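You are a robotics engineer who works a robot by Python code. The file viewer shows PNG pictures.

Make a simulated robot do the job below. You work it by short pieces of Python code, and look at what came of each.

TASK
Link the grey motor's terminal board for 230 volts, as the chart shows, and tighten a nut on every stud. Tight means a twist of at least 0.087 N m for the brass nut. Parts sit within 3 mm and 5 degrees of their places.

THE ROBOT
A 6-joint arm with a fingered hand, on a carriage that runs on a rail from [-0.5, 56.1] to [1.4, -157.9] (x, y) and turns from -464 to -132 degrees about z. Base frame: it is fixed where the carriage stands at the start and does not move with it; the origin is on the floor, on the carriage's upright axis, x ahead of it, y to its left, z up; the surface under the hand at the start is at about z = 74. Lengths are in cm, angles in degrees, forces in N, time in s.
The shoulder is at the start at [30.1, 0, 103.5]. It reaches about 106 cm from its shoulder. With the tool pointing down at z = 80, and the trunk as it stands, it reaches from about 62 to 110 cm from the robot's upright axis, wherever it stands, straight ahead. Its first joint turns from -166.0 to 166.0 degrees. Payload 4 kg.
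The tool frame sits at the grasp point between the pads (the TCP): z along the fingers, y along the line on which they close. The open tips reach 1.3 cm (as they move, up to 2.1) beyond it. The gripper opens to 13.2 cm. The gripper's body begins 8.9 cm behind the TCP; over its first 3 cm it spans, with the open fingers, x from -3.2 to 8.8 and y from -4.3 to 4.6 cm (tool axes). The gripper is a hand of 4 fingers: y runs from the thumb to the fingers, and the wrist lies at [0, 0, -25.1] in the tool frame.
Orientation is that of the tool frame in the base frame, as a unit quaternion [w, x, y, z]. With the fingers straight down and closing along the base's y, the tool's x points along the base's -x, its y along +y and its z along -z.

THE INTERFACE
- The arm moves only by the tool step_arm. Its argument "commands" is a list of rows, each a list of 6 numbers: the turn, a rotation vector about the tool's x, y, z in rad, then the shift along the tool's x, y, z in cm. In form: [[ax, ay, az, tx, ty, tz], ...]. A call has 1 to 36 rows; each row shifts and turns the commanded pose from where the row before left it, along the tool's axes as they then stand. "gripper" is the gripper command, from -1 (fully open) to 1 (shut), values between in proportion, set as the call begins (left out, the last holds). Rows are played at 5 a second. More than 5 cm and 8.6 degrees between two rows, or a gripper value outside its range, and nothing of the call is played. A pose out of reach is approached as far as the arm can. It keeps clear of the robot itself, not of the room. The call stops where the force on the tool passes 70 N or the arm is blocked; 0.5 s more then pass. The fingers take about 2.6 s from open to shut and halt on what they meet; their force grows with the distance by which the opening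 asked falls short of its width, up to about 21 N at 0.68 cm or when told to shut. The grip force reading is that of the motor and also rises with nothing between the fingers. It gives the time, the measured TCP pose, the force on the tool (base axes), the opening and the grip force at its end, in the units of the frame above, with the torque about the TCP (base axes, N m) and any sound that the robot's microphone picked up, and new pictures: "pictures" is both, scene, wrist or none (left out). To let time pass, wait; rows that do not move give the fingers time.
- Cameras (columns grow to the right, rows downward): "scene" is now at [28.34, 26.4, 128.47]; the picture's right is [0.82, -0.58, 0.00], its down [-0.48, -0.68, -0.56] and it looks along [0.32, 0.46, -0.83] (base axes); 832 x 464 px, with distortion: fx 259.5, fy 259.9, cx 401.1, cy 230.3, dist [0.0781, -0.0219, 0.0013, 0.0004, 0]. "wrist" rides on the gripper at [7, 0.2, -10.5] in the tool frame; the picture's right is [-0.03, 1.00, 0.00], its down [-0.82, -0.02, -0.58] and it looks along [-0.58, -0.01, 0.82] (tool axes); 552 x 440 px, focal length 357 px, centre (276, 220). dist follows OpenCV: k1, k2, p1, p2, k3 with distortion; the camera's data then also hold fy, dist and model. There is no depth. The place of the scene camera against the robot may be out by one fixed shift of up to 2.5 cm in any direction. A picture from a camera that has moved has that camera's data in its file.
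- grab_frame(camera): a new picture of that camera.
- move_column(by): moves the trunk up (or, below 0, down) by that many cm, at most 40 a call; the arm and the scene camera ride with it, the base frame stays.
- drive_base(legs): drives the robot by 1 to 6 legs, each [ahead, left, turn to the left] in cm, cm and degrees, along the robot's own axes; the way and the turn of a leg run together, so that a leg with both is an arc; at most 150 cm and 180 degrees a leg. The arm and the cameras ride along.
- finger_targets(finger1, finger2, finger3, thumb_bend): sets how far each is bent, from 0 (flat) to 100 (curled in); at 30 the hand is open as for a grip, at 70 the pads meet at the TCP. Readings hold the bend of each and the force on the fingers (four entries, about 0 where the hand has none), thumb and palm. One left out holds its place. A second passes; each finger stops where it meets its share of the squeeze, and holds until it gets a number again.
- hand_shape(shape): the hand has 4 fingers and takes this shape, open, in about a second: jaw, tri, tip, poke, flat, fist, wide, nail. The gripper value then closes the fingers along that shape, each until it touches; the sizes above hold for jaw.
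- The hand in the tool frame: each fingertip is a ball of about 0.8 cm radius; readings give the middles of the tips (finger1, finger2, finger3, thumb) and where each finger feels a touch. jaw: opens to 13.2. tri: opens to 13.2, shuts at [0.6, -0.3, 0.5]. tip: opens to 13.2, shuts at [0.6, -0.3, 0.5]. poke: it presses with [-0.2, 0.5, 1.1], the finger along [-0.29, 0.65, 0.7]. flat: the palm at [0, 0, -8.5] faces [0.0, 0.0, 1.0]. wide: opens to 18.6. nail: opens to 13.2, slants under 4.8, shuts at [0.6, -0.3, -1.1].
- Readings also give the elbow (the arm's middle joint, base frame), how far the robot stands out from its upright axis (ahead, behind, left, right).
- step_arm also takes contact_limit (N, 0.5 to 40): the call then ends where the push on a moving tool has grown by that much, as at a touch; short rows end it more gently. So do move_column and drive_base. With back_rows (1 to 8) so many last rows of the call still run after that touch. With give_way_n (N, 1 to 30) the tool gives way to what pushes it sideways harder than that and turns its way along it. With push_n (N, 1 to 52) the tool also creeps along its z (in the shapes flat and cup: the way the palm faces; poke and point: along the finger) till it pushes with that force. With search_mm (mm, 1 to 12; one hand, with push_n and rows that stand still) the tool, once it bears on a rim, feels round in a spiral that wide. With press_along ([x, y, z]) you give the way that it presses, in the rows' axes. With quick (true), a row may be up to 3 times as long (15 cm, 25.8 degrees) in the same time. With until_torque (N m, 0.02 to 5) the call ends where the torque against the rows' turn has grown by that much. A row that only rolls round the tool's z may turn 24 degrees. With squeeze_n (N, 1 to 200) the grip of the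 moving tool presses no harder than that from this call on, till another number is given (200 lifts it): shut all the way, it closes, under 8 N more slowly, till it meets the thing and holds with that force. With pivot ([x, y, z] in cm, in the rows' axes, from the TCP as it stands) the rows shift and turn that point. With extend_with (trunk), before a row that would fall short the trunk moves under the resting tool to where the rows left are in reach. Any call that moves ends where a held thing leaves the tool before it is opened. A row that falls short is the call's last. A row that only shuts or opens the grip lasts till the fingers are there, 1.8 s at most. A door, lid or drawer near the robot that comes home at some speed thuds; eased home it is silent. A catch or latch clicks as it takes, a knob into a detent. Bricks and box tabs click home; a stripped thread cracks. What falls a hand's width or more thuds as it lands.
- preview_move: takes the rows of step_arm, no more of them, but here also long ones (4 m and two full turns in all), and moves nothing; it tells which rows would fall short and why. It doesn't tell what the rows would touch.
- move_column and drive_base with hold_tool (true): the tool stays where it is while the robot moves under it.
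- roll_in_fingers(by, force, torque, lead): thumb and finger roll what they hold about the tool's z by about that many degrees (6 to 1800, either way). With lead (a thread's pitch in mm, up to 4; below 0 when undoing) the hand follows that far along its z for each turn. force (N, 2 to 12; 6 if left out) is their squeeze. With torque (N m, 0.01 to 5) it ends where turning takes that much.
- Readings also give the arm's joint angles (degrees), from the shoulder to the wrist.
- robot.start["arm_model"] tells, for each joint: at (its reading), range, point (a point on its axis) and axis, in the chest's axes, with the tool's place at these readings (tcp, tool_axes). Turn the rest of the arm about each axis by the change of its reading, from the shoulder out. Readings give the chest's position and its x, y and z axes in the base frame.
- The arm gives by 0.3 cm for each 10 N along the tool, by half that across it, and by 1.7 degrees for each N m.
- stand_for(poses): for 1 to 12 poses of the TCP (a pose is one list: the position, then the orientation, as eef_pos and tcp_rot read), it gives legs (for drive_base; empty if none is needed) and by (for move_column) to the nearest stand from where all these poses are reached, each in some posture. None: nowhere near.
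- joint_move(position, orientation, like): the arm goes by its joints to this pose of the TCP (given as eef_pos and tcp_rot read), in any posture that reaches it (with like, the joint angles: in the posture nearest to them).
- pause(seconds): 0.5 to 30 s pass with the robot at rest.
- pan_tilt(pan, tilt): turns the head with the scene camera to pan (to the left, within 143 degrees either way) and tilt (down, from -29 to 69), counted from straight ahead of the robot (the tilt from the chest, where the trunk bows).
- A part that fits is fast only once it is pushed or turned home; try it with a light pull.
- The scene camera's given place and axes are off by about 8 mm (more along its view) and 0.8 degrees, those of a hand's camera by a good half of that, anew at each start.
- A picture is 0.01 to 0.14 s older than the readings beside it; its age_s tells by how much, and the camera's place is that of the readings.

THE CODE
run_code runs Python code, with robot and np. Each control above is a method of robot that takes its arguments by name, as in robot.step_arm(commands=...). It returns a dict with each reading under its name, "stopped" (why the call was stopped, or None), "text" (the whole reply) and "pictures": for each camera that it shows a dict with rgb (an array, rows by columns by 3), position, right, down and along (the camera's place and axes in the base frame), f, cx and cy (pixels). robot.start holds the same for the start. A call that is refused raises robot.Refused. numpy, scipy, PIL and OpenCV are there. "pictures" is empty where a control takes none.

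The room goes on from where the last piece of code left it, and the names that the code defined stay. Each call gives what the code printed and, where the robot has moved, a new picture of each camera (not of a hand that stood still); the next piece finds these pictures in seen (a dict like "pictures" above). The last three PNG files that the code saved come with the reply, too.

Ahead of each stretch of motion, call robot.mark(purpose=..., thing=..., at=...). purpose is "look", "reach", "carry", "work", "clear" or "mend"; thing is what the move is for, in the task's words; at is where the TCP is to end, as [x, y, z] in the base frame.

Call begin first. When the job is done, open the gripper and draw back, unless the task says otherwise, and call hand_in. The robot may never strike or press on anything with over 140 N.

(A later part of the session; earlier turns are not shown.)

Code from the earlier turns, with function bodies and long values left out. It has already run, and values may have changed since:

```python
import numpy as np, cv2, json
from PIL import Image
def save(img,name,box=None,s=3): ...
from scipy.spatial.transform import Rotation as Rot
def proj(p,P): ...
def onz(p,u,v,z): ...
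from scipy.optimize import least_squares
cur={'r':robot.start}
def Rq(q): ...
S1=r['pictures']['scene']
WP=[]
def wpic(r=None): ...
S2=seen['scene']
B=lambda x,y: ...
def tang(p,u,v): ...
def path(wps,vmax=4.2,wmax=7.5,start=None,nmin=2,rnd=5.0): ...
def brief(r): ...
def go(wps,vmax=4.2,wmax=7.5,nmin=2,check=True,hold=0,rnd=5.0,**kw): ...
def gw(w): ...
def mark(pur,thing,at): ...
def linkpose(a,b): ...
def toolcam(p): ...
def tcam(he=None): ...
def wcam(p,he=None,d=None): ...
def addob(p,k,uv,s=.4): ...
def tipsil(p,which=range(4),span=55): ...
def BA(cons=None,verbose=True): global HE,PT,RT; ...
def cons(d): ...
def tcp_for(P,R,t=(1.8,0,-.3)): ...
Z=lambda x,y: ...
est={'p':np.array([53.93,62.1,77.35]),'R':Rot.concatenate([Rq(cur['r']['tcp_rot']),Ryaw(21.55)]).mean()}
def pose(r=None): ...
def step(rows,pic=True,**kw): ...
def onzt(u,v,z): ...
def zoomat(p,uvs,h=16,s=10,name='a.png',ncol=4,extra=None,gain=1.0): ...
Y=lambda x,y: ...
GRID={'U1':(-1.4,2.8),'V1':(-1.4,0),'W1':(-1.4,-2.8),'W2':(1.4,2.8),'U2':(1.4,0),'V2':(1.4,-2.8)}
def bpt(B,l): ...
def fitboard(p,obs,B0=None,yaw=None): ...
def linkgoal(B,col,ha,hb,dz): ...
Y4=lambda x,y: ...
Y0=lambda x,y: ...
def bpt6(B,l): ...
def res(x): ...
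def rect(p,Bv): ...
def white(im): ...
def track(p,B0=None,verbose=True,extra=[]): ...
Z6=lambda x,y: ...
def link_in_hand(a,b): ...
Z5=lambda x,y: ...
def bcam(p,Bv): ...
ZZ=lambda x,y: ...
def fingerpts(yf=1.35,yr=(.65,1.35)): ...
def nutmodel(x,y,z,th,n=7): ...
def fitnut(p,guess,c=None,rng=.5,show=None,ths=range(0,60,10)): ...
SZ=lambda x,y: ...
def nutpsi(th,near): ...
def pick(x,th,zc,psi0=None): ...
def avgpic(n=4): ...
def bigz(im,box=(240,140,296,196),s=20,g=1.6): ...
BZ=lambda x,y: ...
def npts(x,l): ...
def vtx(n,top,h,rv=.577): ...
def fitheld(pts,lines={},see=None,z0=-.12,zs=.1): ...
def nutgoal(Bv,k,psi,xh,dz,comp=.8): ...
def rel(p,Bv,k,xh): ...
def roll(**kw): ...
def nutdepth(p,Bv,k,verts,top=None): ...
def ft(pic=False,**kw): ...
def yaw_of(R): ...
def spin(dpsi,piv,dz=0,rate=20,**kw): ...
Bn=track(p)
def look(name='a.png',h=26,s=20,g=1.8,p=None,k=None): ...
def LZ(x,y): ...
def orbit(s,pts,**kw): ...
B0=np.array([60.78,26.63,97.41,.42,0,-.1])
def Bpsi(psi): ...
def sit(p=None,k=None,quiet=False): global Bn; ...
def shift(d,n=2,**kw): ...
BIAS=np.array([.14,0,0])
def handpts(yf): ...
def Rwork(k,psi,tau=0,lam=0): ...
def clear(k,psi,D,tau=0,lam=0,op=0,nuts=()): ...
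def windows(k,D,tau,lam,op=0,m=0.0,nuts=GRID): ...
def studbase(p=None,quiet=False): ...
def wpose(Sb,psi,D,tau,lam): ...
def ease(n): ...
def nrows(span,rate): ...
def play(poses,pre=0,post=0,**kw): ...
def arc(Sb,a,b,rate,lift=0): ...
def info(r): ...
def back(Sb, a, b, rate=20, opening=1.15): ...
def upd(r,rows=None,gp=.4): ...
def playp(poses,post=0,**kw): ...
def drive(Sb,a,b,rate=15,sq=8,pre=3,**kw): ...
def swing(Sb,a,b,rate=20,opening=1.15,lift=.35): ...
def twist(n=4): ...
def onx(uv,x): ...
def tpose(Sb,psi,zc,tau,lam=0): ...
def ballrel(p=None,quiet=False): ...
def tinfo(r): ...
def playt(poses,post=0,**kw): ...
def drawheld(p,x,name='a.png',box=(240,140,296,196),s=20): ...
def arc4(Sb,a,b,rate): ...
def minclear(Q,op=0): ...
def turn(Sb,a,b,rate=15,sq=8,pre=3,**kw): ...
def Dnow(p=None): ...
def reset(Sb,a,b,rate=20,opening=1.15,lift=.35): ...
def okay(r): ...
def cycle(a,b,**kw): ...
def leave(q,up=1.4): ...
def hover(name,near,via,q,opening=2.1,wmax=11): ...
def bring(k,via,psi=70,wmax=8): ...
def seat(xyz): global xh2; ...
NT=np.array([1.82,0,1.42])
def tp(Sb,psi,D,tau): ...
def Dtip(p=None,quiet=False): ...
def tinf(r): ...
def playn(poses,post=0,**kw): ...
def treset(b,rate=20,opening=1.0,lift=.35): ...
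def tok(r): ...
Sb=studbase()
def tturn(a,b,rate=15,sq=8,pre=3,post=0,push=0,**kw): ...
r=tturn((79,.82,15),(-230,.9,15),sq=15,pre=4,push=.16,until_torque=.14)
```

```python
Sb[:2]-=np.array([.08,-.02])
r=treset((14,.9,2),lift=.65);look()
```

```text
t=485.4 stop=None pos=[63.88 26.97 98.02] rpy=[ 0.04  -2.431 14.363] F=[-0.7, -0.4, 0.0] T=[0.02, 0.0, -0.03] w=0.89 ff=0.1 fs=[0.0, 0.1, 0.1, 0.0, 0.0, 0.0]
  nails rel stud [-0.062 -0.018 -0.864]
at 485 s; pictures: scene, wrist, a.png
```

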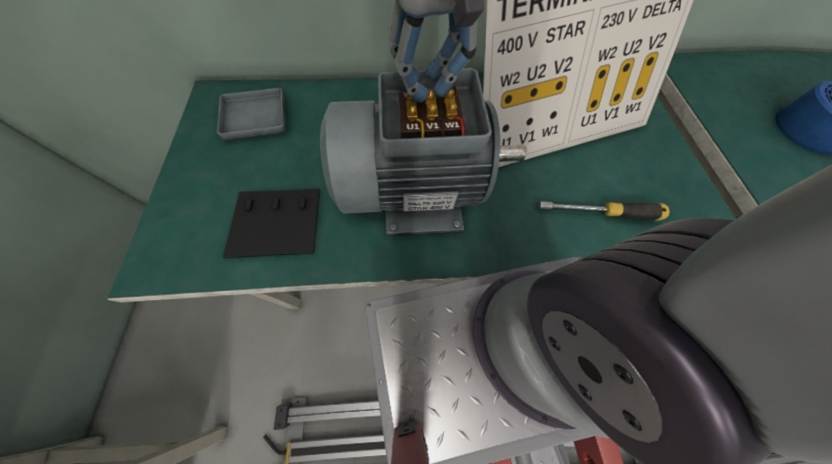

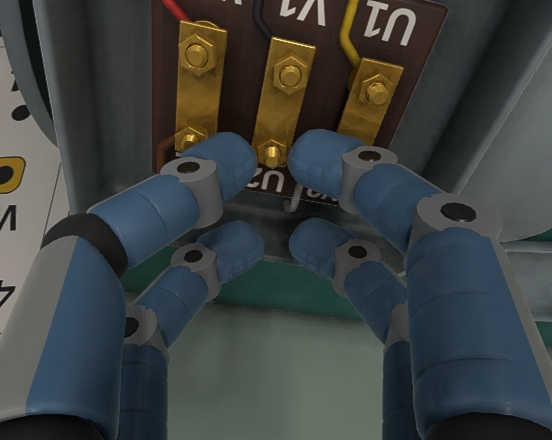

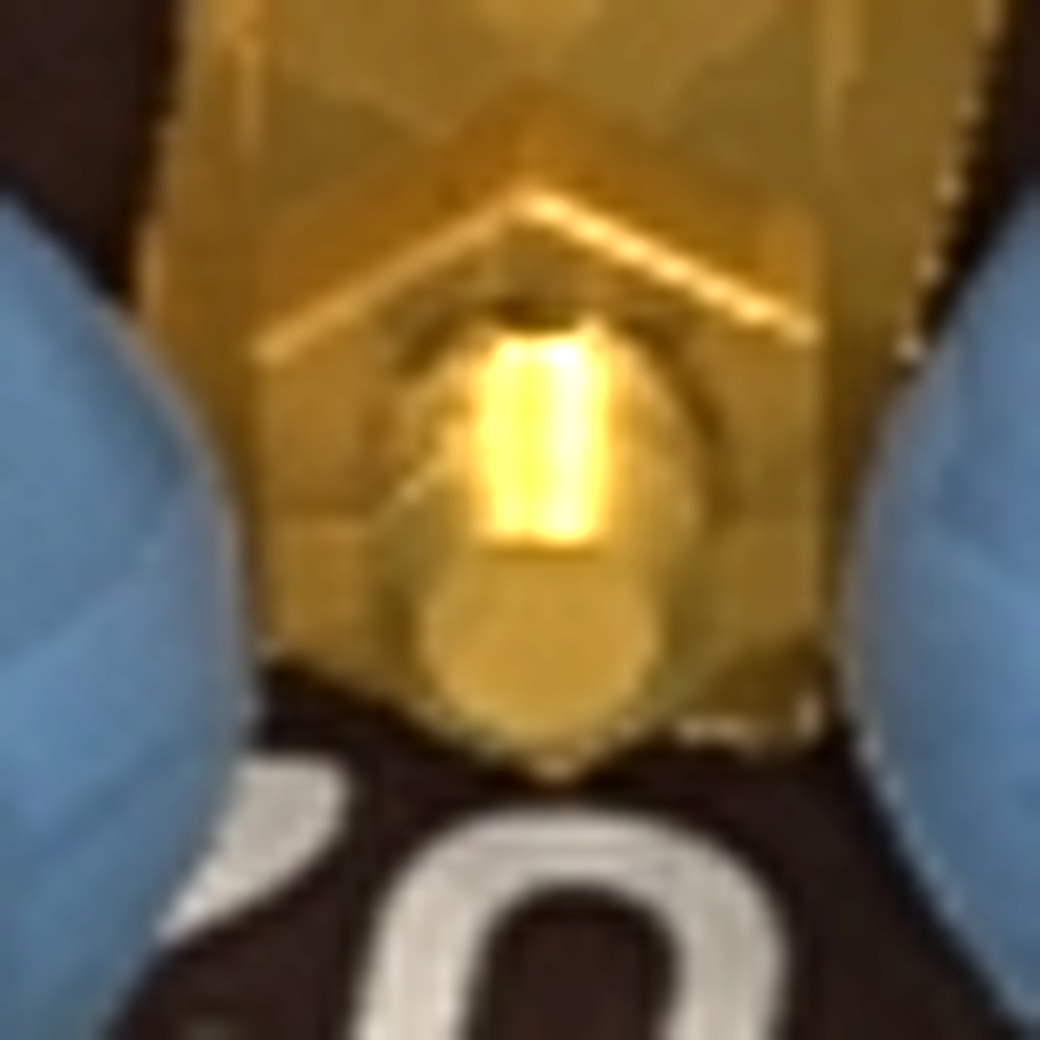

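```python
nutdepth(WP[-1],Bn,'U2',[LZ(530,192),LZ(820,335),LZ(555,785),LZ(258,355)],LZ(540,640))
r=play([tp(Sb,13,1.02,1.5)]*2+[tp(Sb,13,1.15,1.5)]*4,gripper=1,squeeze_n=200);tinf(r);Dtip();look()
```

```text
nut top z -0.546 flat normal 43.8 rms 0.22 off [0.3   1.305]
t=486.7 stop=None pos=[63.85 26.95 97.98] rpy=[-0.185 -1.594 13.215] F=[-0.2, -0.5, 5.9] T=[-0.02, 0.11, 0.03] w=0.03 ff=5.2 fs=[6.0, 0.0, 0.0, 0.1, 6.7, 0.0]
   tips [1.79, 0.82, 0.47] [1.87, -0.8, 0.51] touch [[1.75, 0.42, 0.93], None, None, [1.88, -0.36, 0.89]] twist 0.013
  nails rel stud [-0.112 -0.01  -1.002]
at 487 s; pictures: scene, wrist, a.png
```

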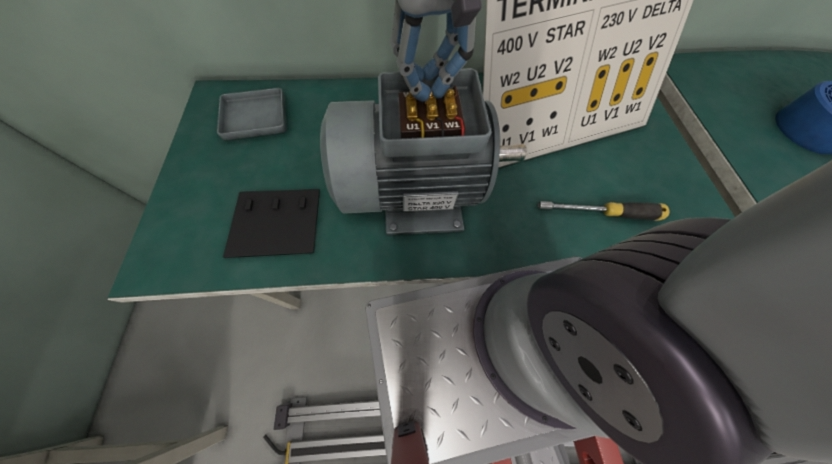

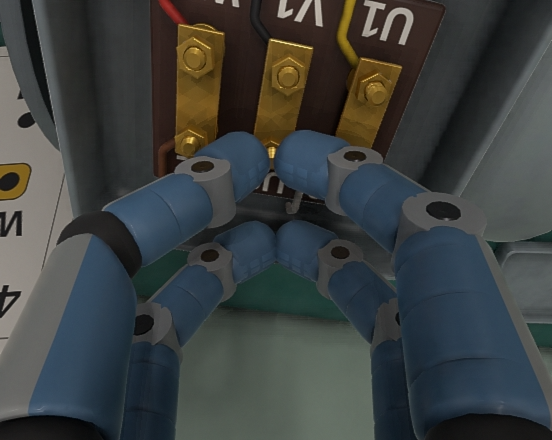

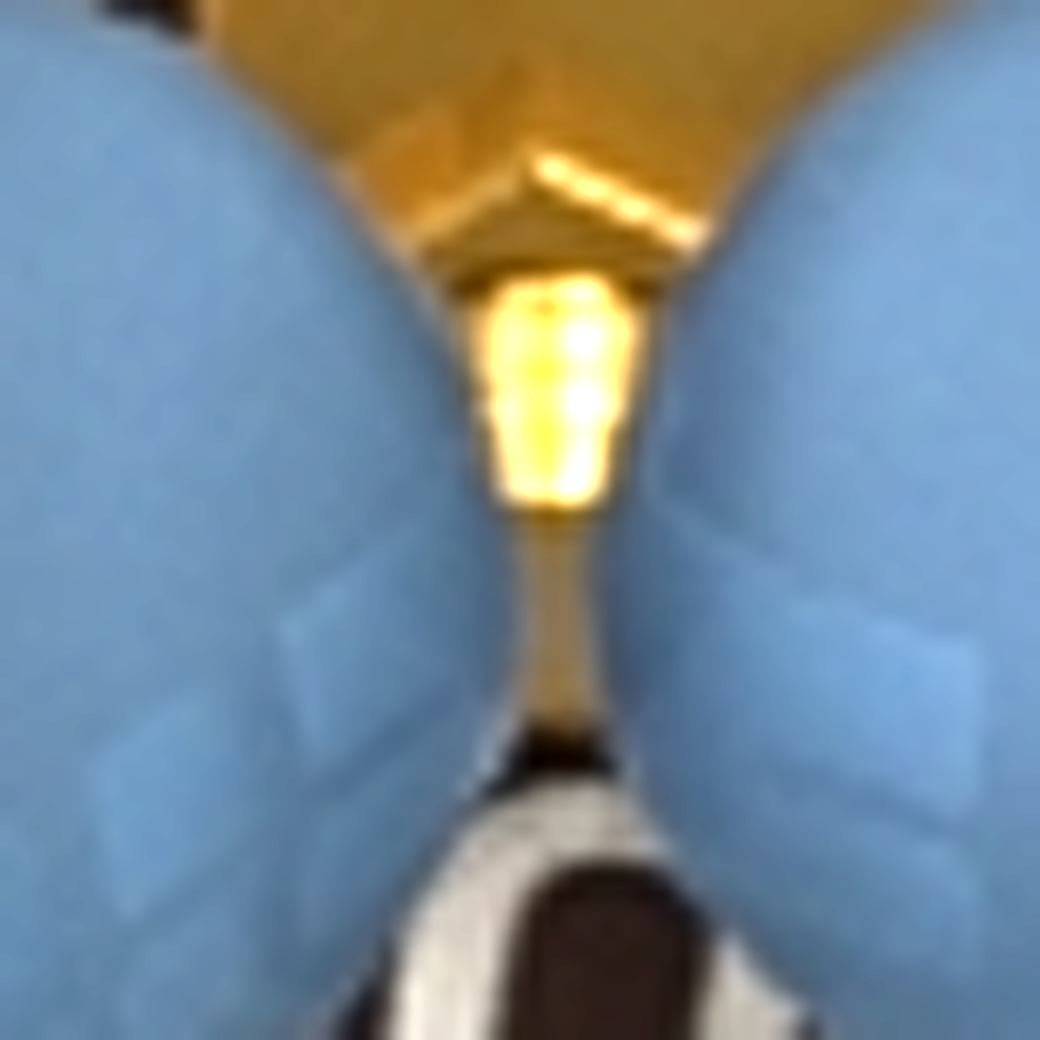

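```python
Sb[0]+=.06
def slow(p0,p1,rate=3,n0=11):
    return list(p0-np.r_[2,3.5,4.5+.5*np.arange(n0-2)])+list(np.arange(p0-4.5-.5*(n0-3)-rate*.6,p1-.1,-rate))
ps=slow(13,-36);print(np.round(ps,1))
r=playn([tp(Sb,p_,1.17,1.5) for p_ in ps],post=2,until_torque=.2);tinf(r);Dtip();look()
def tw(n=3):
    v=[]
    for i in range(n):
        r=robot.pause(seconds=.5);t,R=pose();F=np.array(r.get('mean force',r['wrist_force']))
        v.append(r['wrist_torque'][2]-np.cross(R.apply(NT+BIAS)/100,F)[2])
    print('twist',np.round(v,3),'mean %.3f'%np.mean(v),'F',F,r['finger forces'],r.get('touch'));return np.mean(v)
tw()
```

```text
[ 11.    9.5   8.5   8.    7.5   7.    6.5   6.    5.5   5.    4.5   2.7  -0.3  -3.3  -6.3  -9.3 -12.3 -15.3 -18.3 -21.3 -24.3 -27.3 -30.3 -33.3]
t=493.2 stop=None pos=[63.95 25.59 98.04] rpy=[  0.169  -1.384 -32.885] F=[1.1, -2.2, 9.8] T=[0.17, 0.11, 0.12] w=0.16 ff=20.9 fs=[20.5, 0.0, 0.0, 0.1, 22.6, 0.0]
   tips [1.87, 0.72, 0.41] [1.8, -0.62, 0.47] touch [[1.78, 0.51, 1.29], None, None, [1.91, -0.32, 0.56]] twist 0.086
  nails rel stud [ 0.013  0.061 -0.846]
twist [0.059 0.124 0.109] mean 0.097 F [ 1.83 -2.49  8.41] [20.9, 0.1, 0.0, 0.0, 23.2, 0.1] [[1.82, 0.55, 1.33], None, None, [1.93, -0.31, 0.61]]
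at 495 s; pictures: scene, wrist, a.png
```

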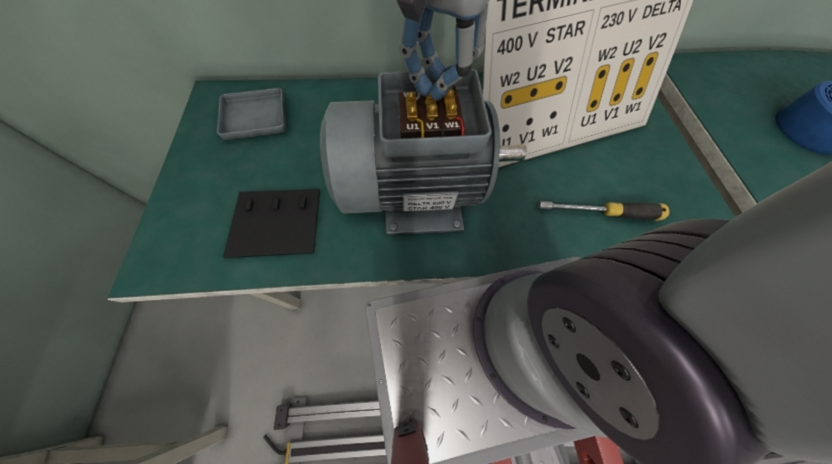

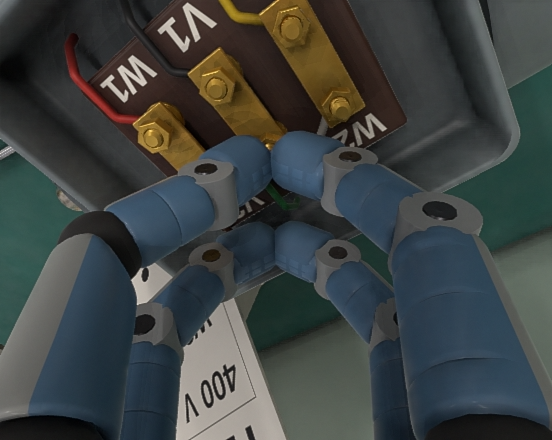

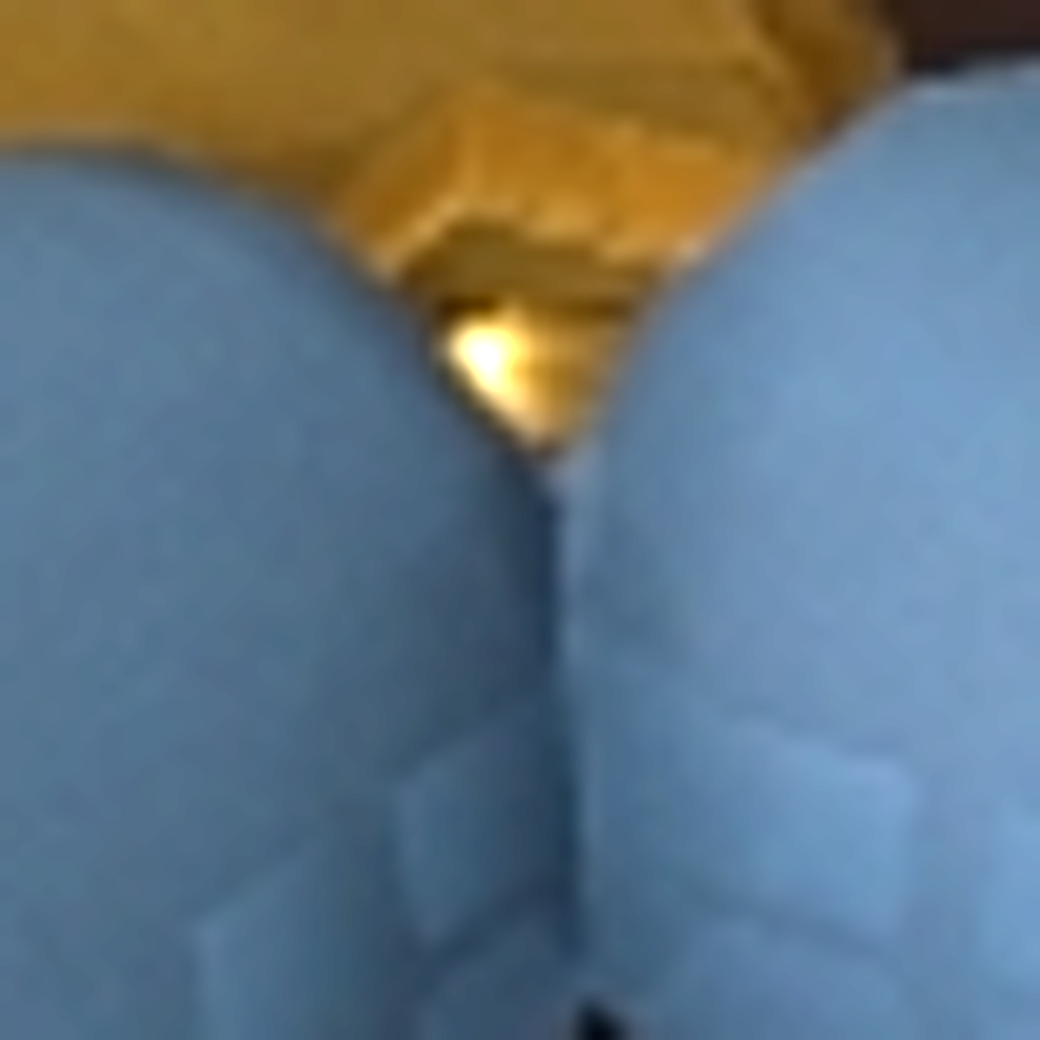

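```python
am=robot.start['arm_model'];print(am)
for S,pts in[(S1,[(452,213),(567,203),(513,208)]),(S2,[(540,205),(607,209)]),(seen['scene'],[(540,205),(607,209),(669,212)])]:
    print([onz(S,*uv,75.2).round(1) for uv in pts])
save(S1['rgb'],'a.png',(430,180,590,240),7);save(seen['scene']['rgb'],'b.png',(525,180,685,240),7)
```

```text
{'at': [-37.0, -20.23, 0.0, 115.24, -0.01, 84.99, -53.0], 'range': [[-164.0, 164.0], [-84.0, 118.0], [0.0, 0.0], [2.0, 147.0], [-164.0, 164.0], [-115.0, 115.0], [-172.0, 172.0]], 'point': [[0.0, 0.0, -16.25], [0.0, 0.0, 0.0], [-3.51, -2.65, 11.94], [-8.71, -6.56, 41.17], [1.14, 0.86, 44.11], [21.49, 16.19, 41.88], [21.49, 16.19, 34.88]], 'axis': [[0.0, 0.0, -1.0], [-0.6019, 0.7986, 0.0], [0.0, 0.0, 0.0], [-0.6019, 0.7986, 0.0], [0.7955, 0.5996, -0.0873], [-0.6019, 0.7986, -0.0001], [0.0, -0.0001, -1.0]], 'slides': [False, False, False, False, False, False, False], 'tcp': [21.49, 16.19, 16.74], 'tool_axes': [[-1.0, 0.0, 0.0], [0.0, 1.0, -0.0001], [0.0, -0.0001, -1.0]]}
[array([54.6,  0.6, 75.2]), array([ 51.7, -24.9,  75.2]), array([ 53. , -13. ,  75.2])]
[array([54.9, -0.6, 75.2]), array([ 53.3, -14.4,  75.2])]
[array([54.9, -0.7, 75.2]), array([ 53.3, -14.4,  75.2]), array([ 52.1, -26.7,  75.2])]
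at 495 s; pictures: a.png, b.png
```

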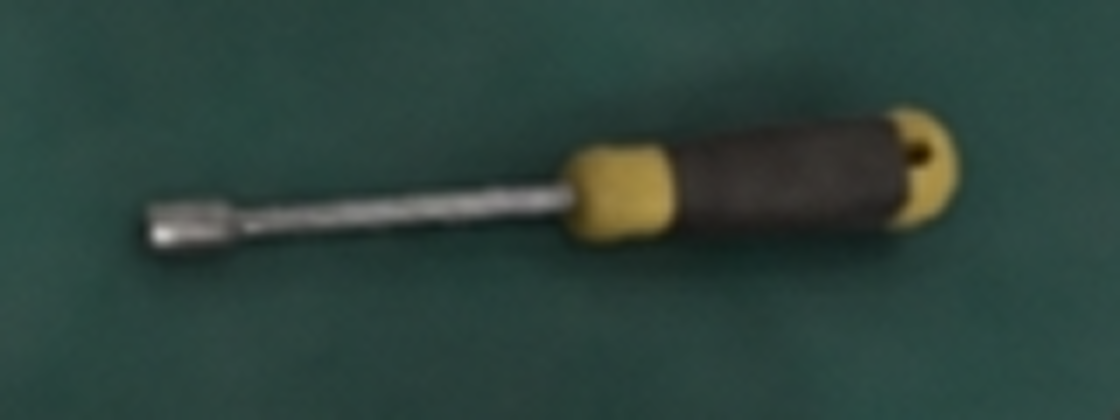

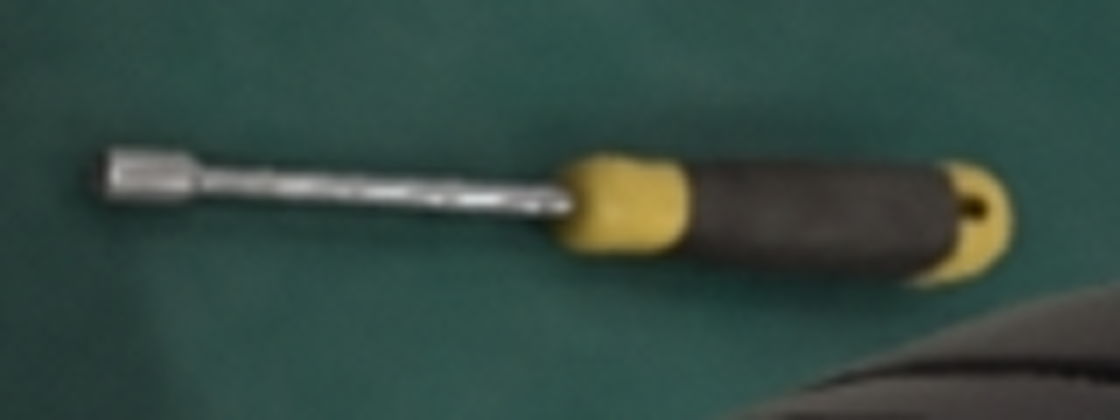

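```python
AT=np.array(am['at']);RG=np.array(am['range']);PT=np.array(am['point']);AX=np.array(am['axis']);T0=np.array(am['tcp']);R0_=Rot.from_matrix(np.array(am['tool_axes']).T)
def fk(q):
    p=T0.copy();R=R0_;pts=[PT[3].copy(),PT[5].copy()]
    for i in range(6,-1,-1):
        if i==2:continue
        D=Rot.from_rotvec(AX[i]/np.linalg.norm(AX[i])*np.radians(q[i]-AT[i]));p=PT[i]+D.apply(p-PT[i]);R=D*R
        if i<3:pts[0]=PT[i]+D.apply(pts[0]-PT[i])
        if i<5:pts[1]=PT[i]+D.apply(pts[1]-PT[i])
    return p,R,pts
CH=np.array(cur['r']['chest position']);HD=10.0
def ik(T,R,q0,ch=None,hd=None):
    ch=CH if ch is None else ch;C=Rot.from_euler('z',HD if hd is None else hd,degrees=True);Tl=C.inv().apply(np.array(T)-ch);Rl=C.inv()*R
    full=lambda x:np.r_[x[:2],0,x[2:]]
    def res(x):
        p,Rr,_=fk(full(x));return np.r_[p-Tl,30*(Rl.inv()*Rr).as_rotvec()]
    o=least_squares(res,np.delete(q0,2));q=full(o.x)
    return q,o.cost<1e-3 and bool(np.all((q>=RG[:,0]-1e-6)&(q<=RG[:,1]+1e-6)))
q0=np.array(cur['r']['joint angles']);print(q0,ik(*pose(cur['r']),q0))
def Rdrv(az,tilt=10):
    """hand points along azimuth az, tilted down; tool x up"""
    a,t=np.radians([az,tilt]);z=np.array([np.cos(a)*np.cos(t),np.sin(a)*np.cos(t),-np.sin(t)]);x=np.array([np.cos(a)*np.sin(t),np.sin(a)*np.sin(t),np.cos(t)])
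    return Rot.from_matrix(np.c_[x,np.cross(z,x),z])
np.set_printoptions(suppress=True,precision=1,linewidth=200)
for up in(0,14,27):
    q=np.array([-50,0,0,130,-90,90,0.]);print('up',up)
    for az in range(-20,-181,-20):
        q,ok=ik([60.8,26.6,115.5],Rdrv(az),q,CH+[0,0,up]);print(az,q,ok)
```

```text
[ -9.1   1.8   0.  131.   -1.4  46.2 -37. ] (array([ -8.877,   2.005,   0.   , 130.841,  -1.367,  46.169, -37.305]), True)
up 0
-20 [ -58.9  -12.4    0.   151.9  -84.3   81.7 -131. ] False
-40 [ -56.5   -0.7    0.   140.6  -71.    92.7 -128.3] True
-60 [ -50.8    8.6    0.   128.9  -60.   102.3 -126.4] True
-80 [ -43.7   16.3    0.   117.8  -50.   111.6 -124. ] True
-100 [ -35.9   22.5    0.   108.   -39.9  120.5 -119.7] False
-120 [ -27.7   27.1    0.   100.3  -28.4  128.2 -112.6] False
-140 [ -19.3   29.9    0.    95.4  -14.6  133.6 -102. ] False
-160 [-10.9  30.8   0.   93.9   1.2 135.3 -89. ] False
-180 [ -2.4  29.6   0.   95.9  16.8 133.  -76.2] False
up 14
-20 [-58.9  16.4   0.  159.9 -90.4  79.9 -93.8] False
-40 [ -56.5   20.9    0.   146.8  -71.8   83.7 -101.9] True
-60 [ -50.8   26.     0.   134.2  -57.8   90.4 -106.9] True
-80 [ -43.7   31.1    0.   122.7  -46.    98.3 -108.9] True
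-100 [ -35.9   35.6    0.   112.7  -35.1  106.3 -107.9] True
-120 [ -27.7   39.1    0.   104.9  -24.   113.2 -104. ] True
-140 [-19.3  41.4   0.  100.  -11.9 117.9 -97.5] False
-160 [-10.9  42.1   0.   98.5   1.  119.4 -89.4] False
-180 [ -2.4  41.1   0.  100.6  13.8 117.4 -81.4] False
up 27
-20 [-58.9  48.5   0.  156.3 -95.2  81.4 -64.9] False
-40 [-56.5  45.2   0.  144.1 -75.3  77.5 -80.9] True
-60 [-50.8  45.8   0.  131.9 -58.9  81.2 -92. ] True
-80 [-43.7  48.    0.  120.6 -45.4  87.9 -98.2] True
-100 [ -35.9   50.8    0.   110.7  -33.7   95.4 -100.3] True
-120 [-27.7  53.3   0.  103.  -22.4 101.9 -99. ] True
-140 [-19.3  55.    0.   98.1 -10.9 106.4 -95. ] True
-160 [-10.9  55.6   0.   96.6   0.9 107.8 -89.6] True
-180 [ -2.4  54.8   0.   98.6  12.7 105.9 -84.3] True
at 495 s; pictures: none, as the robot has not moved
```

```python
np.set_printoptions(suppress=True,precision=3,linewidth=200)
def fix(b,d,r):
    if r.get('touch'):print('   touch',r['touch'])
    if d is not None:
        Sb[:2]-=np.clip(.5*d[:2],-.12,.12)
        if not r.get('touch'):Sb[2]-=np.clip(.85*(d[2]+b[1]),-.3,.3)
def treset(b,rate=20,opening=1.0,lift=.35):
    a=np.array(cur['q'],float);b=np.array(b,float);n=max(4,nrows(b[0]-a[0],rate));Q=[a,a-[0,lift*.6,0]]
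    for i,u in enumerate(ease(n)):
        q=a+(b-a)*u;q[1]-=lift*min(1,(n-1-i)/2.0);Q.append(q)
    r=play([tp(Sb,*q) for q in Q],pre=1,quick=True,gripper=gw(opening));cur['q']=b;cur['Wopen']=WP[-1];d=Dtip();cur['Bopen']=Bn.copy();fix(b,d,r);return r
def tmove(k,b,rate=20,opening=1.0):
    global Sb
    a=np.array(cur['q'],float);b=np.array(b,float);S0_=Sb.copy();S1_=Sb+(bpt6(B0,GRID[k])[0]-bpt6(B0,GRID[cur['stud']])[0]);cur['stud']=k
    n=max(6,nrows(b[0]-a[0],rate));ps=[tp(S0_,*a),tp(S0_,*(a-[0,.5,0])),tp(S0_,a[0],-.2,a[2])]
    for i,u in enumerate(ease(n)):
        q=a+(b-a)*u;ps.append(tp(S0_+(S1_-S0_)*min(1,u*1.1),q[0],-.55 if i<n-1 else -.3,q[2]))
    ps+=[tp(S1_,b[0],.2,b[2]),tp(S1_,b[0],b[1]-.12,b[2]),tp(S1_,*b)];Sb=S1_
    mark('reach','nut on stud '+k,ps[-1][0])
    r=play(ps,pre=1,quick=True,gripper=gw(opening));cur['q']=b;d=Dtip();fix(b,d,r);mark('work','nut on stud '+k,ps[-1][0]);return r
def dry(S,a,b,rate=15):
    """can the arm make this stroke (own IK)?"""
    q=np.array(cur['r']['joint angles']);Q=[]
    for p_ in np.linspace(a[0],b[0],13):
        T,R=tp(S,p_,a[1],a[2]);q=q.copy();q[6]=np.degrees(np.arctan2(T[1]-CH[1],T[0]-CH[0]))-90-p_;q,ok=ik(T,R,q);Q.append(q)
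    Q=np.array(Q);return Q[:,3].max().round(1),Q[0,6].round(1),Q[-1,6].round(1)
for k in('V1','W1','V2'):print(k,dry(bpt6(B0,GRID[k])[0],(70,.85,15),(-230,.85,15)))
cur['q']=np.array([-33.3,.95,1.5])
r=tmove('V1',(70,.66,12));look()
```

```text
V1 (np.float64(142.9), np.float64(-159.6), np.float64(143.6))
W1 (np.float64(144.1), np.float64(-165.3), np.float64(139.6))
V2 (np.float64(140.6), np.float64(-166.2), np.float64(139.2))
t=498.9 stop=None pos=[59.85 28.21 98.49] rpy=[ -0.003 -12.199  70.098] F=[-0.2, -0.6, 0.2] T=[0.04, 0.03, -0.03] w=0.94 ff=0.0 fs=[0.0, 0.0, 0.1, 0.0, 0.1, 0.0]
  nails rel stud [-0.019  0.018 -0.66 ]
at 499 s; pictures: scene, wrist, a.png
```

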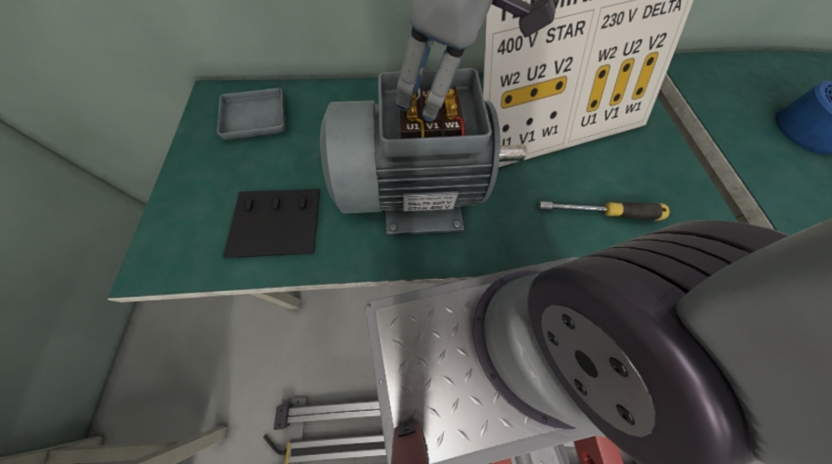

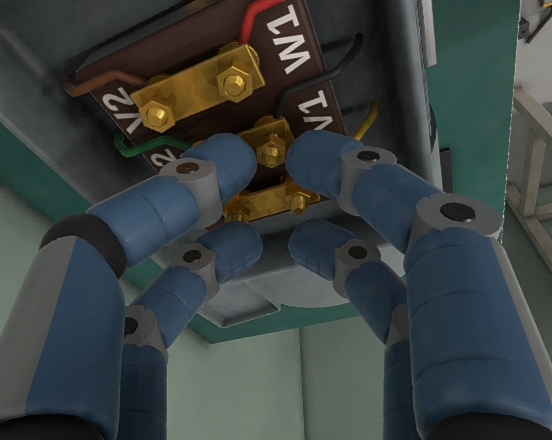

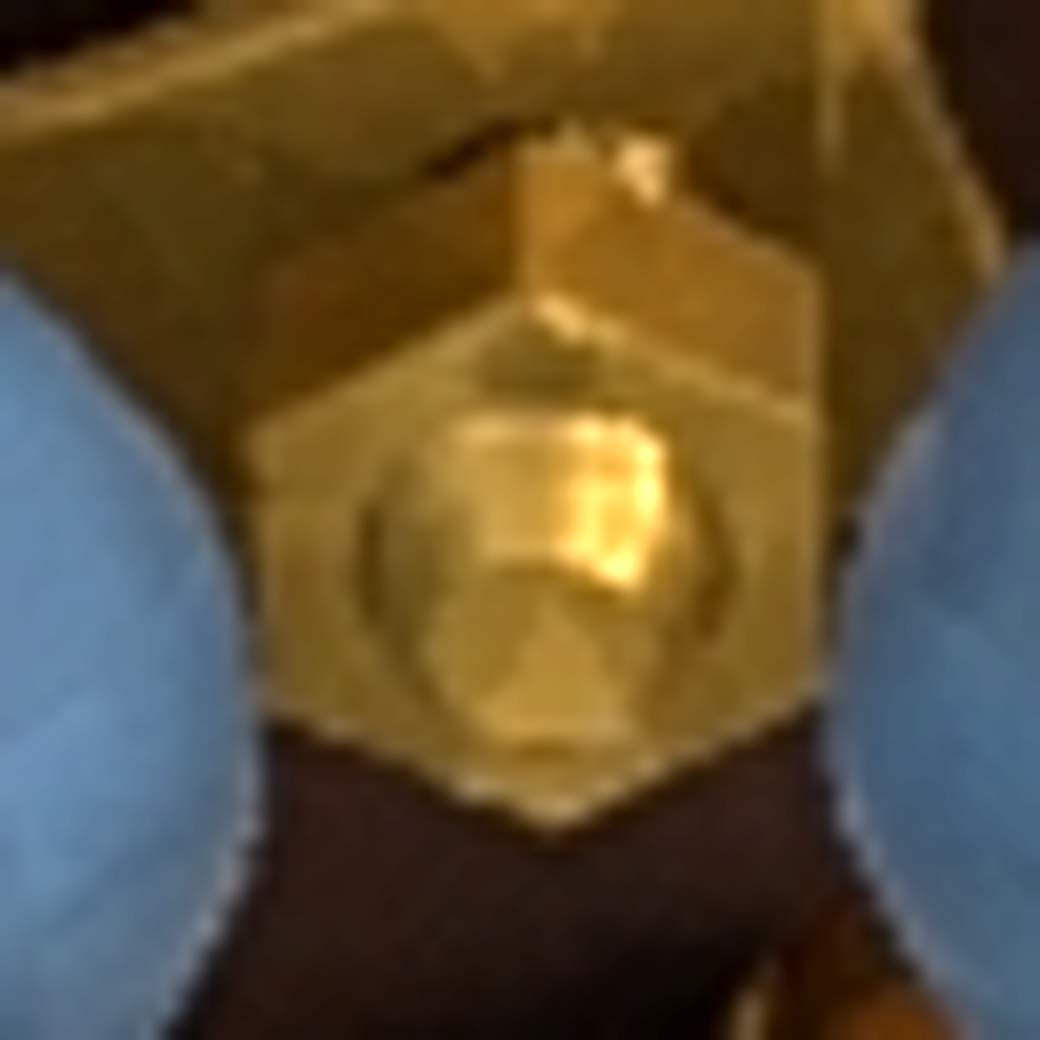

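```python
def crop(p=None,h=22,s=11):
    p=p or WP[-1];uv=proj(wcam(p),bpt6(Bn,[*GRID[cur['stud']],-.3]))[0];u0,v0=int(uv[0])-h,int(uv[1])-h
    return bigz(p['rgb'],(u0,v0,u0+2*h,v0+2*h),s,1.7)
SCH=[(.66,.74,12,13,.06,8),(.75,.83,13.5,14,.1,9),(.8,.87,14.5,15,.14,11),(.82,.9,15,15,.16,13)]
def rundown(n0,n1):
    ims=[]
    for i in range(n0,n1):
        D0,D1,t0,t1,pu,sq=SCH[i]
        r=tturn((70,D0,t0),(-230,D1,t1),sq=sq,push=pu,pre=3,**({'until_torque':.14} if i>=3 else {}));Dtip();ims.append(crop())
        if not tok(r) or i==len(SCH)-1:break
        treset((70,SCH[i+1][0],SCH[i+1][2]));ims.append(crop())
    while len(ims)%2:ims.append(ims[0]*0)
    Image.fromarray(np.vstack([np.hstack(ims[0::2]),np.hstack(ims[1::2])])).save('b.png');look()
rundown(0,3)
```

```text
t=504.6 stop=None pos=[58.28 27.76 98.78] rpy=[ -0.068 -12.837 129.765] F=[-0.5, -1.3, 2.3] T=[-0.06, -0.02, -0.04] w=0.01 ff=8.2 fs=[9.2, 0.0, 0.1, 0.0, 5.3, 0.0]
   tips [1.84, 0.59, 0.48] [1.75, -0.5, 0.41] touch [[1.92, 0.4, 1.13], None, None, [2.01, -0.51, 1.1]] twist -0.021
  nails rel stud [-0.027 -0.059 -0.57 ]
t=509.6 stop=None pos=[59.99 28.1  98.6 ] rpy=[ -0.012 -13.599  70.165] F=[-0.7, 0.0, -0.1] T=[0.01, -0.03, -0.01] w=1.04 ff=0.1 fs=[0.0, 0.1, 0.0, 0.0, 0.1, 0.0]
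  nails rel stud [-0.02  -0.048 -0.627]
t=515.1 stop=None pos=[58.33 27.79 98.56] rpy=[  0.092 -13.769 129.955] F=[-2.2, -1.2, 3.2] T=[-0.07, -0.01, -0.04] w=0.01 ff=9.2 fs=[10.3, 0.0, 0.1, 0.0, 6.1, 0.0]
   tips [1.79, 0.64, 0.26] [1.75, -0.38, 0.43] touch [[1.84, 0.52, 1.21], None, None, [2.03, -0.54, 1.28]] twist -0.002
  nails rel stud [ 0.021 -0.022 -0.715]
t=520.7 stop=None pos=[60.02 28.07 98.52] rpy=[  0.007 -14.759  70.295] F=[0.3, -0.4, -0.4] T=[0.0, 0.02, -0.05] w=1.1 ff=0.0 fs=[0.0, 0.0, 0.0, 0.0, 0.0, 0.1]
  nails rel stud [ 0.047  0.037 -0.802]
t=526.9 stop=None pos=[58.55 27.68 98.62] rpy=[ -0.317 -14.33  130.215] F=[1.2, -5.6, 9.9] T=[-0.21, -0.07, 0.0] w=0.03 ff=11.0 fs=[14.4, 0.1, 0.1, 0.1, 10.3, 0.0]
   tips [1.84, 0.75, 0.48] [1.93, -0.32, 0.37] touch [[1.8, 0.57, 1.3], None, None, [1.72, -0.18, 1.08]] twist 0.041
  nails rel stud [ 0.234 -0.171 -0.63 ]
at 527 s; pictures: scene, wrist, b.png, a.png
```

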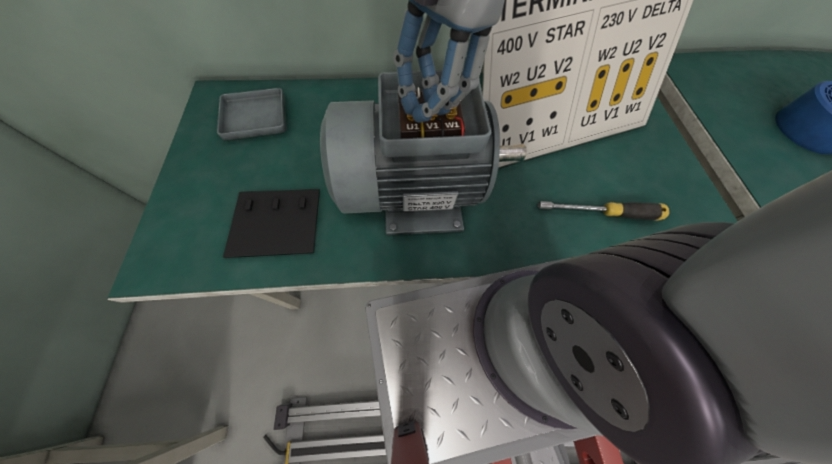

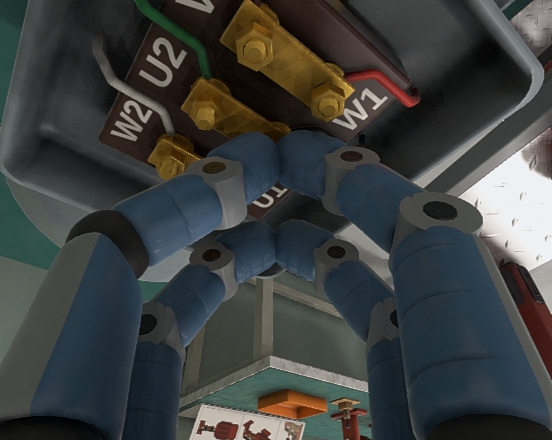

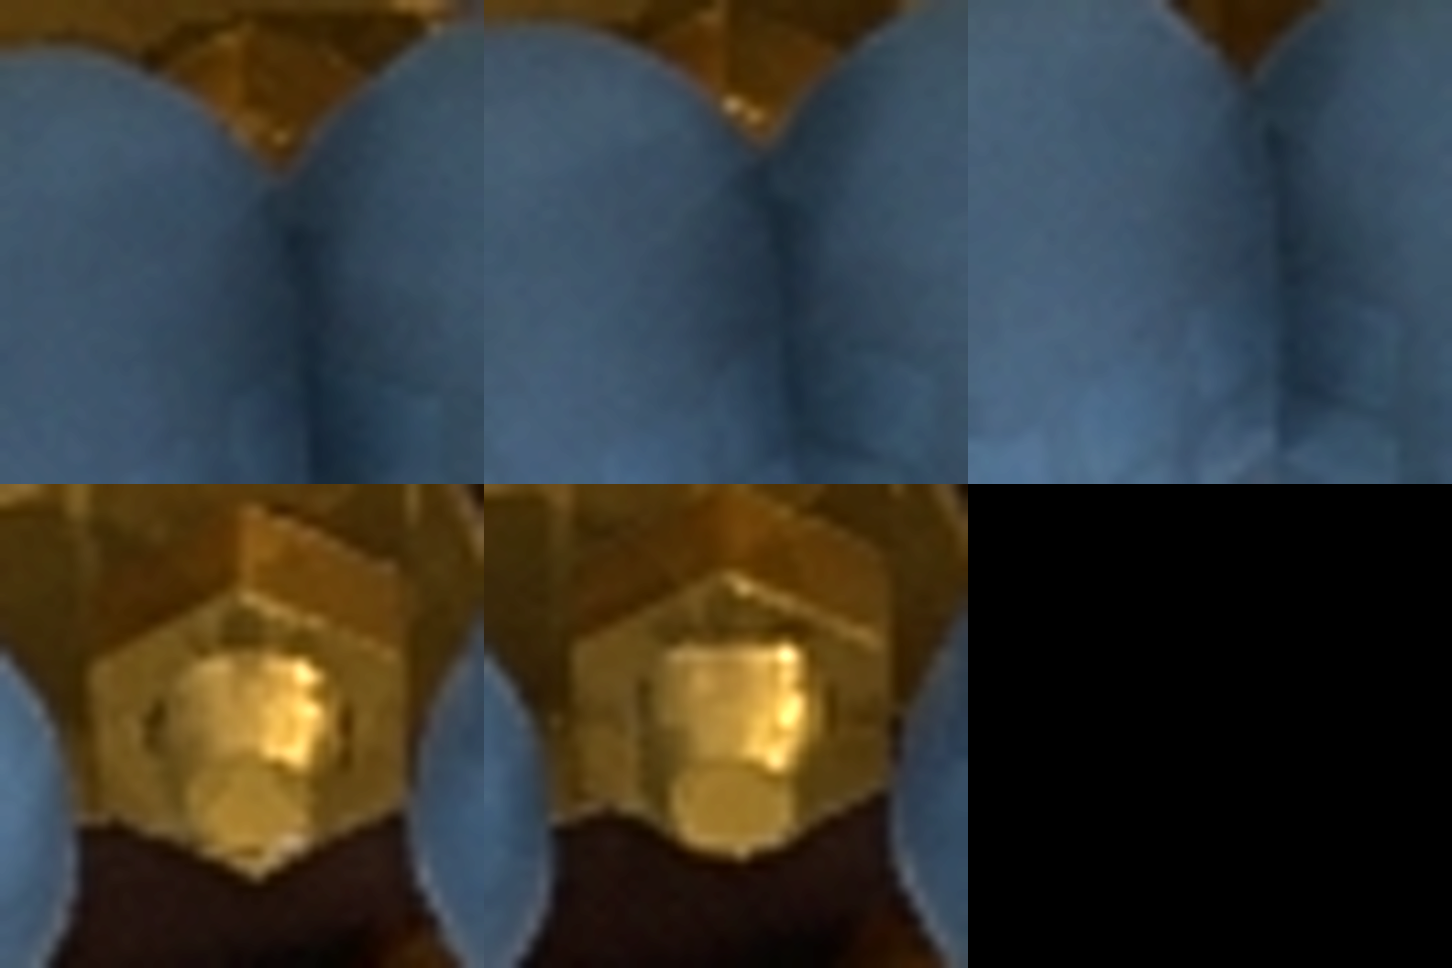

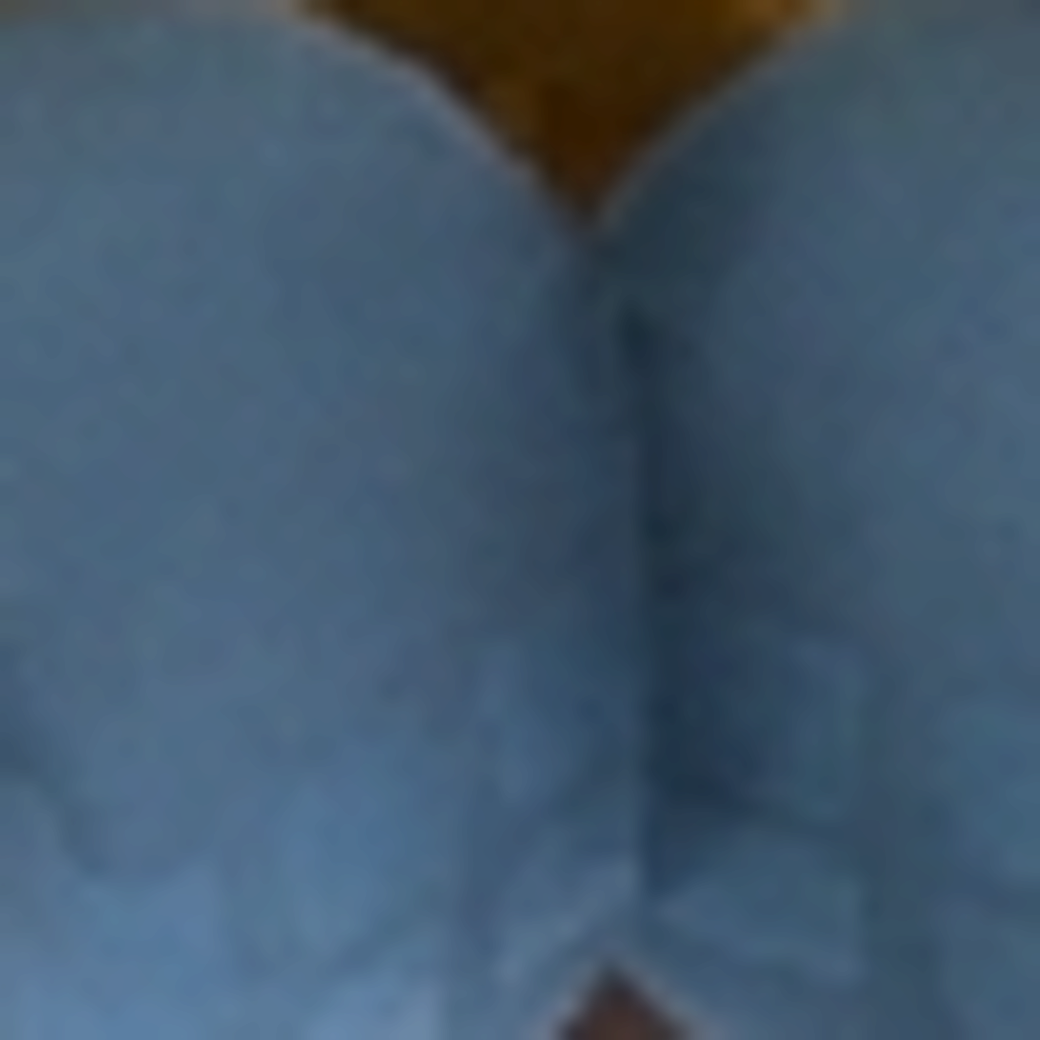

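```python
r=treset((70,.82,15));look()
```

```text
t=532.9 stop=None pos=[60.07 28.16 98.46] rpy=[ -0.162 -15.043  70.062] F=[0.3, 1.4, 0.1] T=[-0.01, -0.03, -0.01] w=1.05 ff=0.1 fs=[0.0, 0.0, 0.1, 0.1, 0.1, 0.1]
  nails rel stud [ 0.079 -0.022 -0.819]
at 533 s; pictures: scene, wrist, a.png
```

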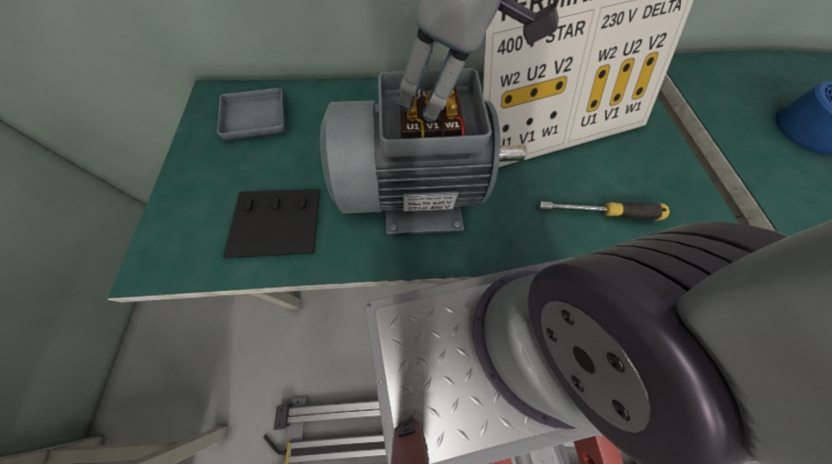

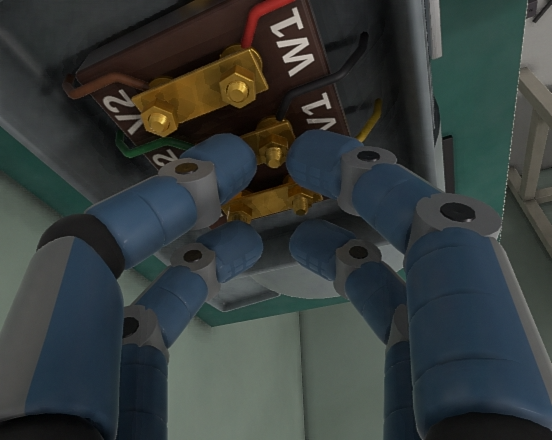

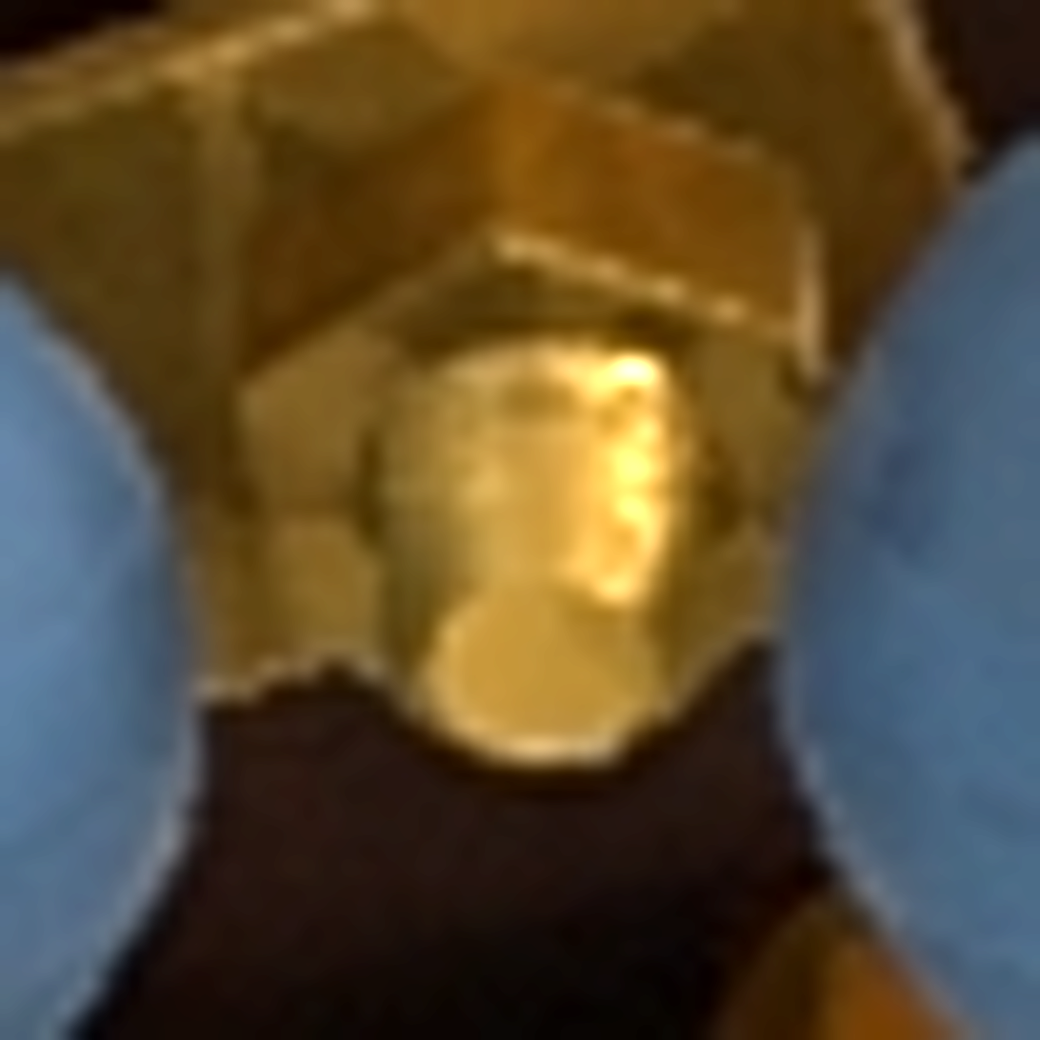

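```python
nutdepth(WP[-1],Bn,'V1',[LZ(495,237),LZ(805,335),LZ(240,398)],LZ(540,668))
def tauof(k,psi,tmax=15):
    t=3.
    for j,g in GRID.items():
        v=np.array(g)-GRID[k];n=np.linalg.norm(v)
        if j==k or n>4.2:continue
        dl=abs((np.degrees(np.arctan2(v[1],v[0]))-psi+180)%360-180);u=np.clip((dl-22)/45,0,1)
        t=max(t,3+((tmax if n>3 else tmax-3)-3)*.5*(1+np.cos(np.pi*u)))
    return t
def deep(p0,p1,D0=.82,D1=.86,push=.14,sq=13,rate=13,tmax=15,**kw):
    k=cur['stud'];P=p0+(p1-p0)*ease(nrows(p1-p0,rate));P=np.r_[p0,P];t=np.array([tauof(k,p_,tmax) for p_ in P])
    t=np.maximum(t,np.convolve(np.r_[t[0],t,t[-1]],[.25,.5,.25],'valid'));t[0]=cur['q'][2]
    D=np.linspace(D0,D1,len(P))+(tmax-t)/12*.12;Q=np.c_[P,D,t];e=np.array([0,push,0]);print(t.round(0))
    r=playn([tp(Sb,*Q[0])]*2+[tp(Sb,*(q+e)) for q in Q],quick=True,gripper=1,squeeze_n=sq,**kw);cur['tz']=tinf(r);cur['q']=Q[-1].copy()
    if r['stopped'] is not None:
        y=yaw_of(pose()[1]);y=y+360*np.round((P.mean()-y)/360);cur['q']=Q[np.abs(P-y).argmin()].copy();cur['q'][0]=y
    Dtip();return r
r=deep(70,-245,until_torque=.16);look();print(cur['q'])
```

```text
nut top z -0.452 flat normal 45.0 rms 0.22 off [-0.121  0.693]
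[15. 15. 15. 15. 15. 14. 13. 13. 15. 15. 15. 15. 14. 13. 12. 12. 10.  7.  4.  3.  3.  3.  3.  5.  8. 11. 12.]
t=539.8 stop=None pos=[58.66 28.09 98.55] rpy=[ -0.367 -11.813 114.928] F=[-0.1, -0.3, 10.3] T=[-0.17, -0.05, 0.05] w=0.0 ff=12.7 fs=[11.4, 0.1, 0.0, 0.1, 20.7, 0.0]
   tips [1.82, 0.7, 0.45] [1.79, -0.27, 0.17] touch [[1.68, 0.45, 1.19], None, None, [1.93, -0.07, 0.8]] twist 0.054
  nails rel stud [ 0.063  0.002 -0.615]
[-245.       0.891   11.902]
at 540 s; pictures: scene, wrist, a.png
```

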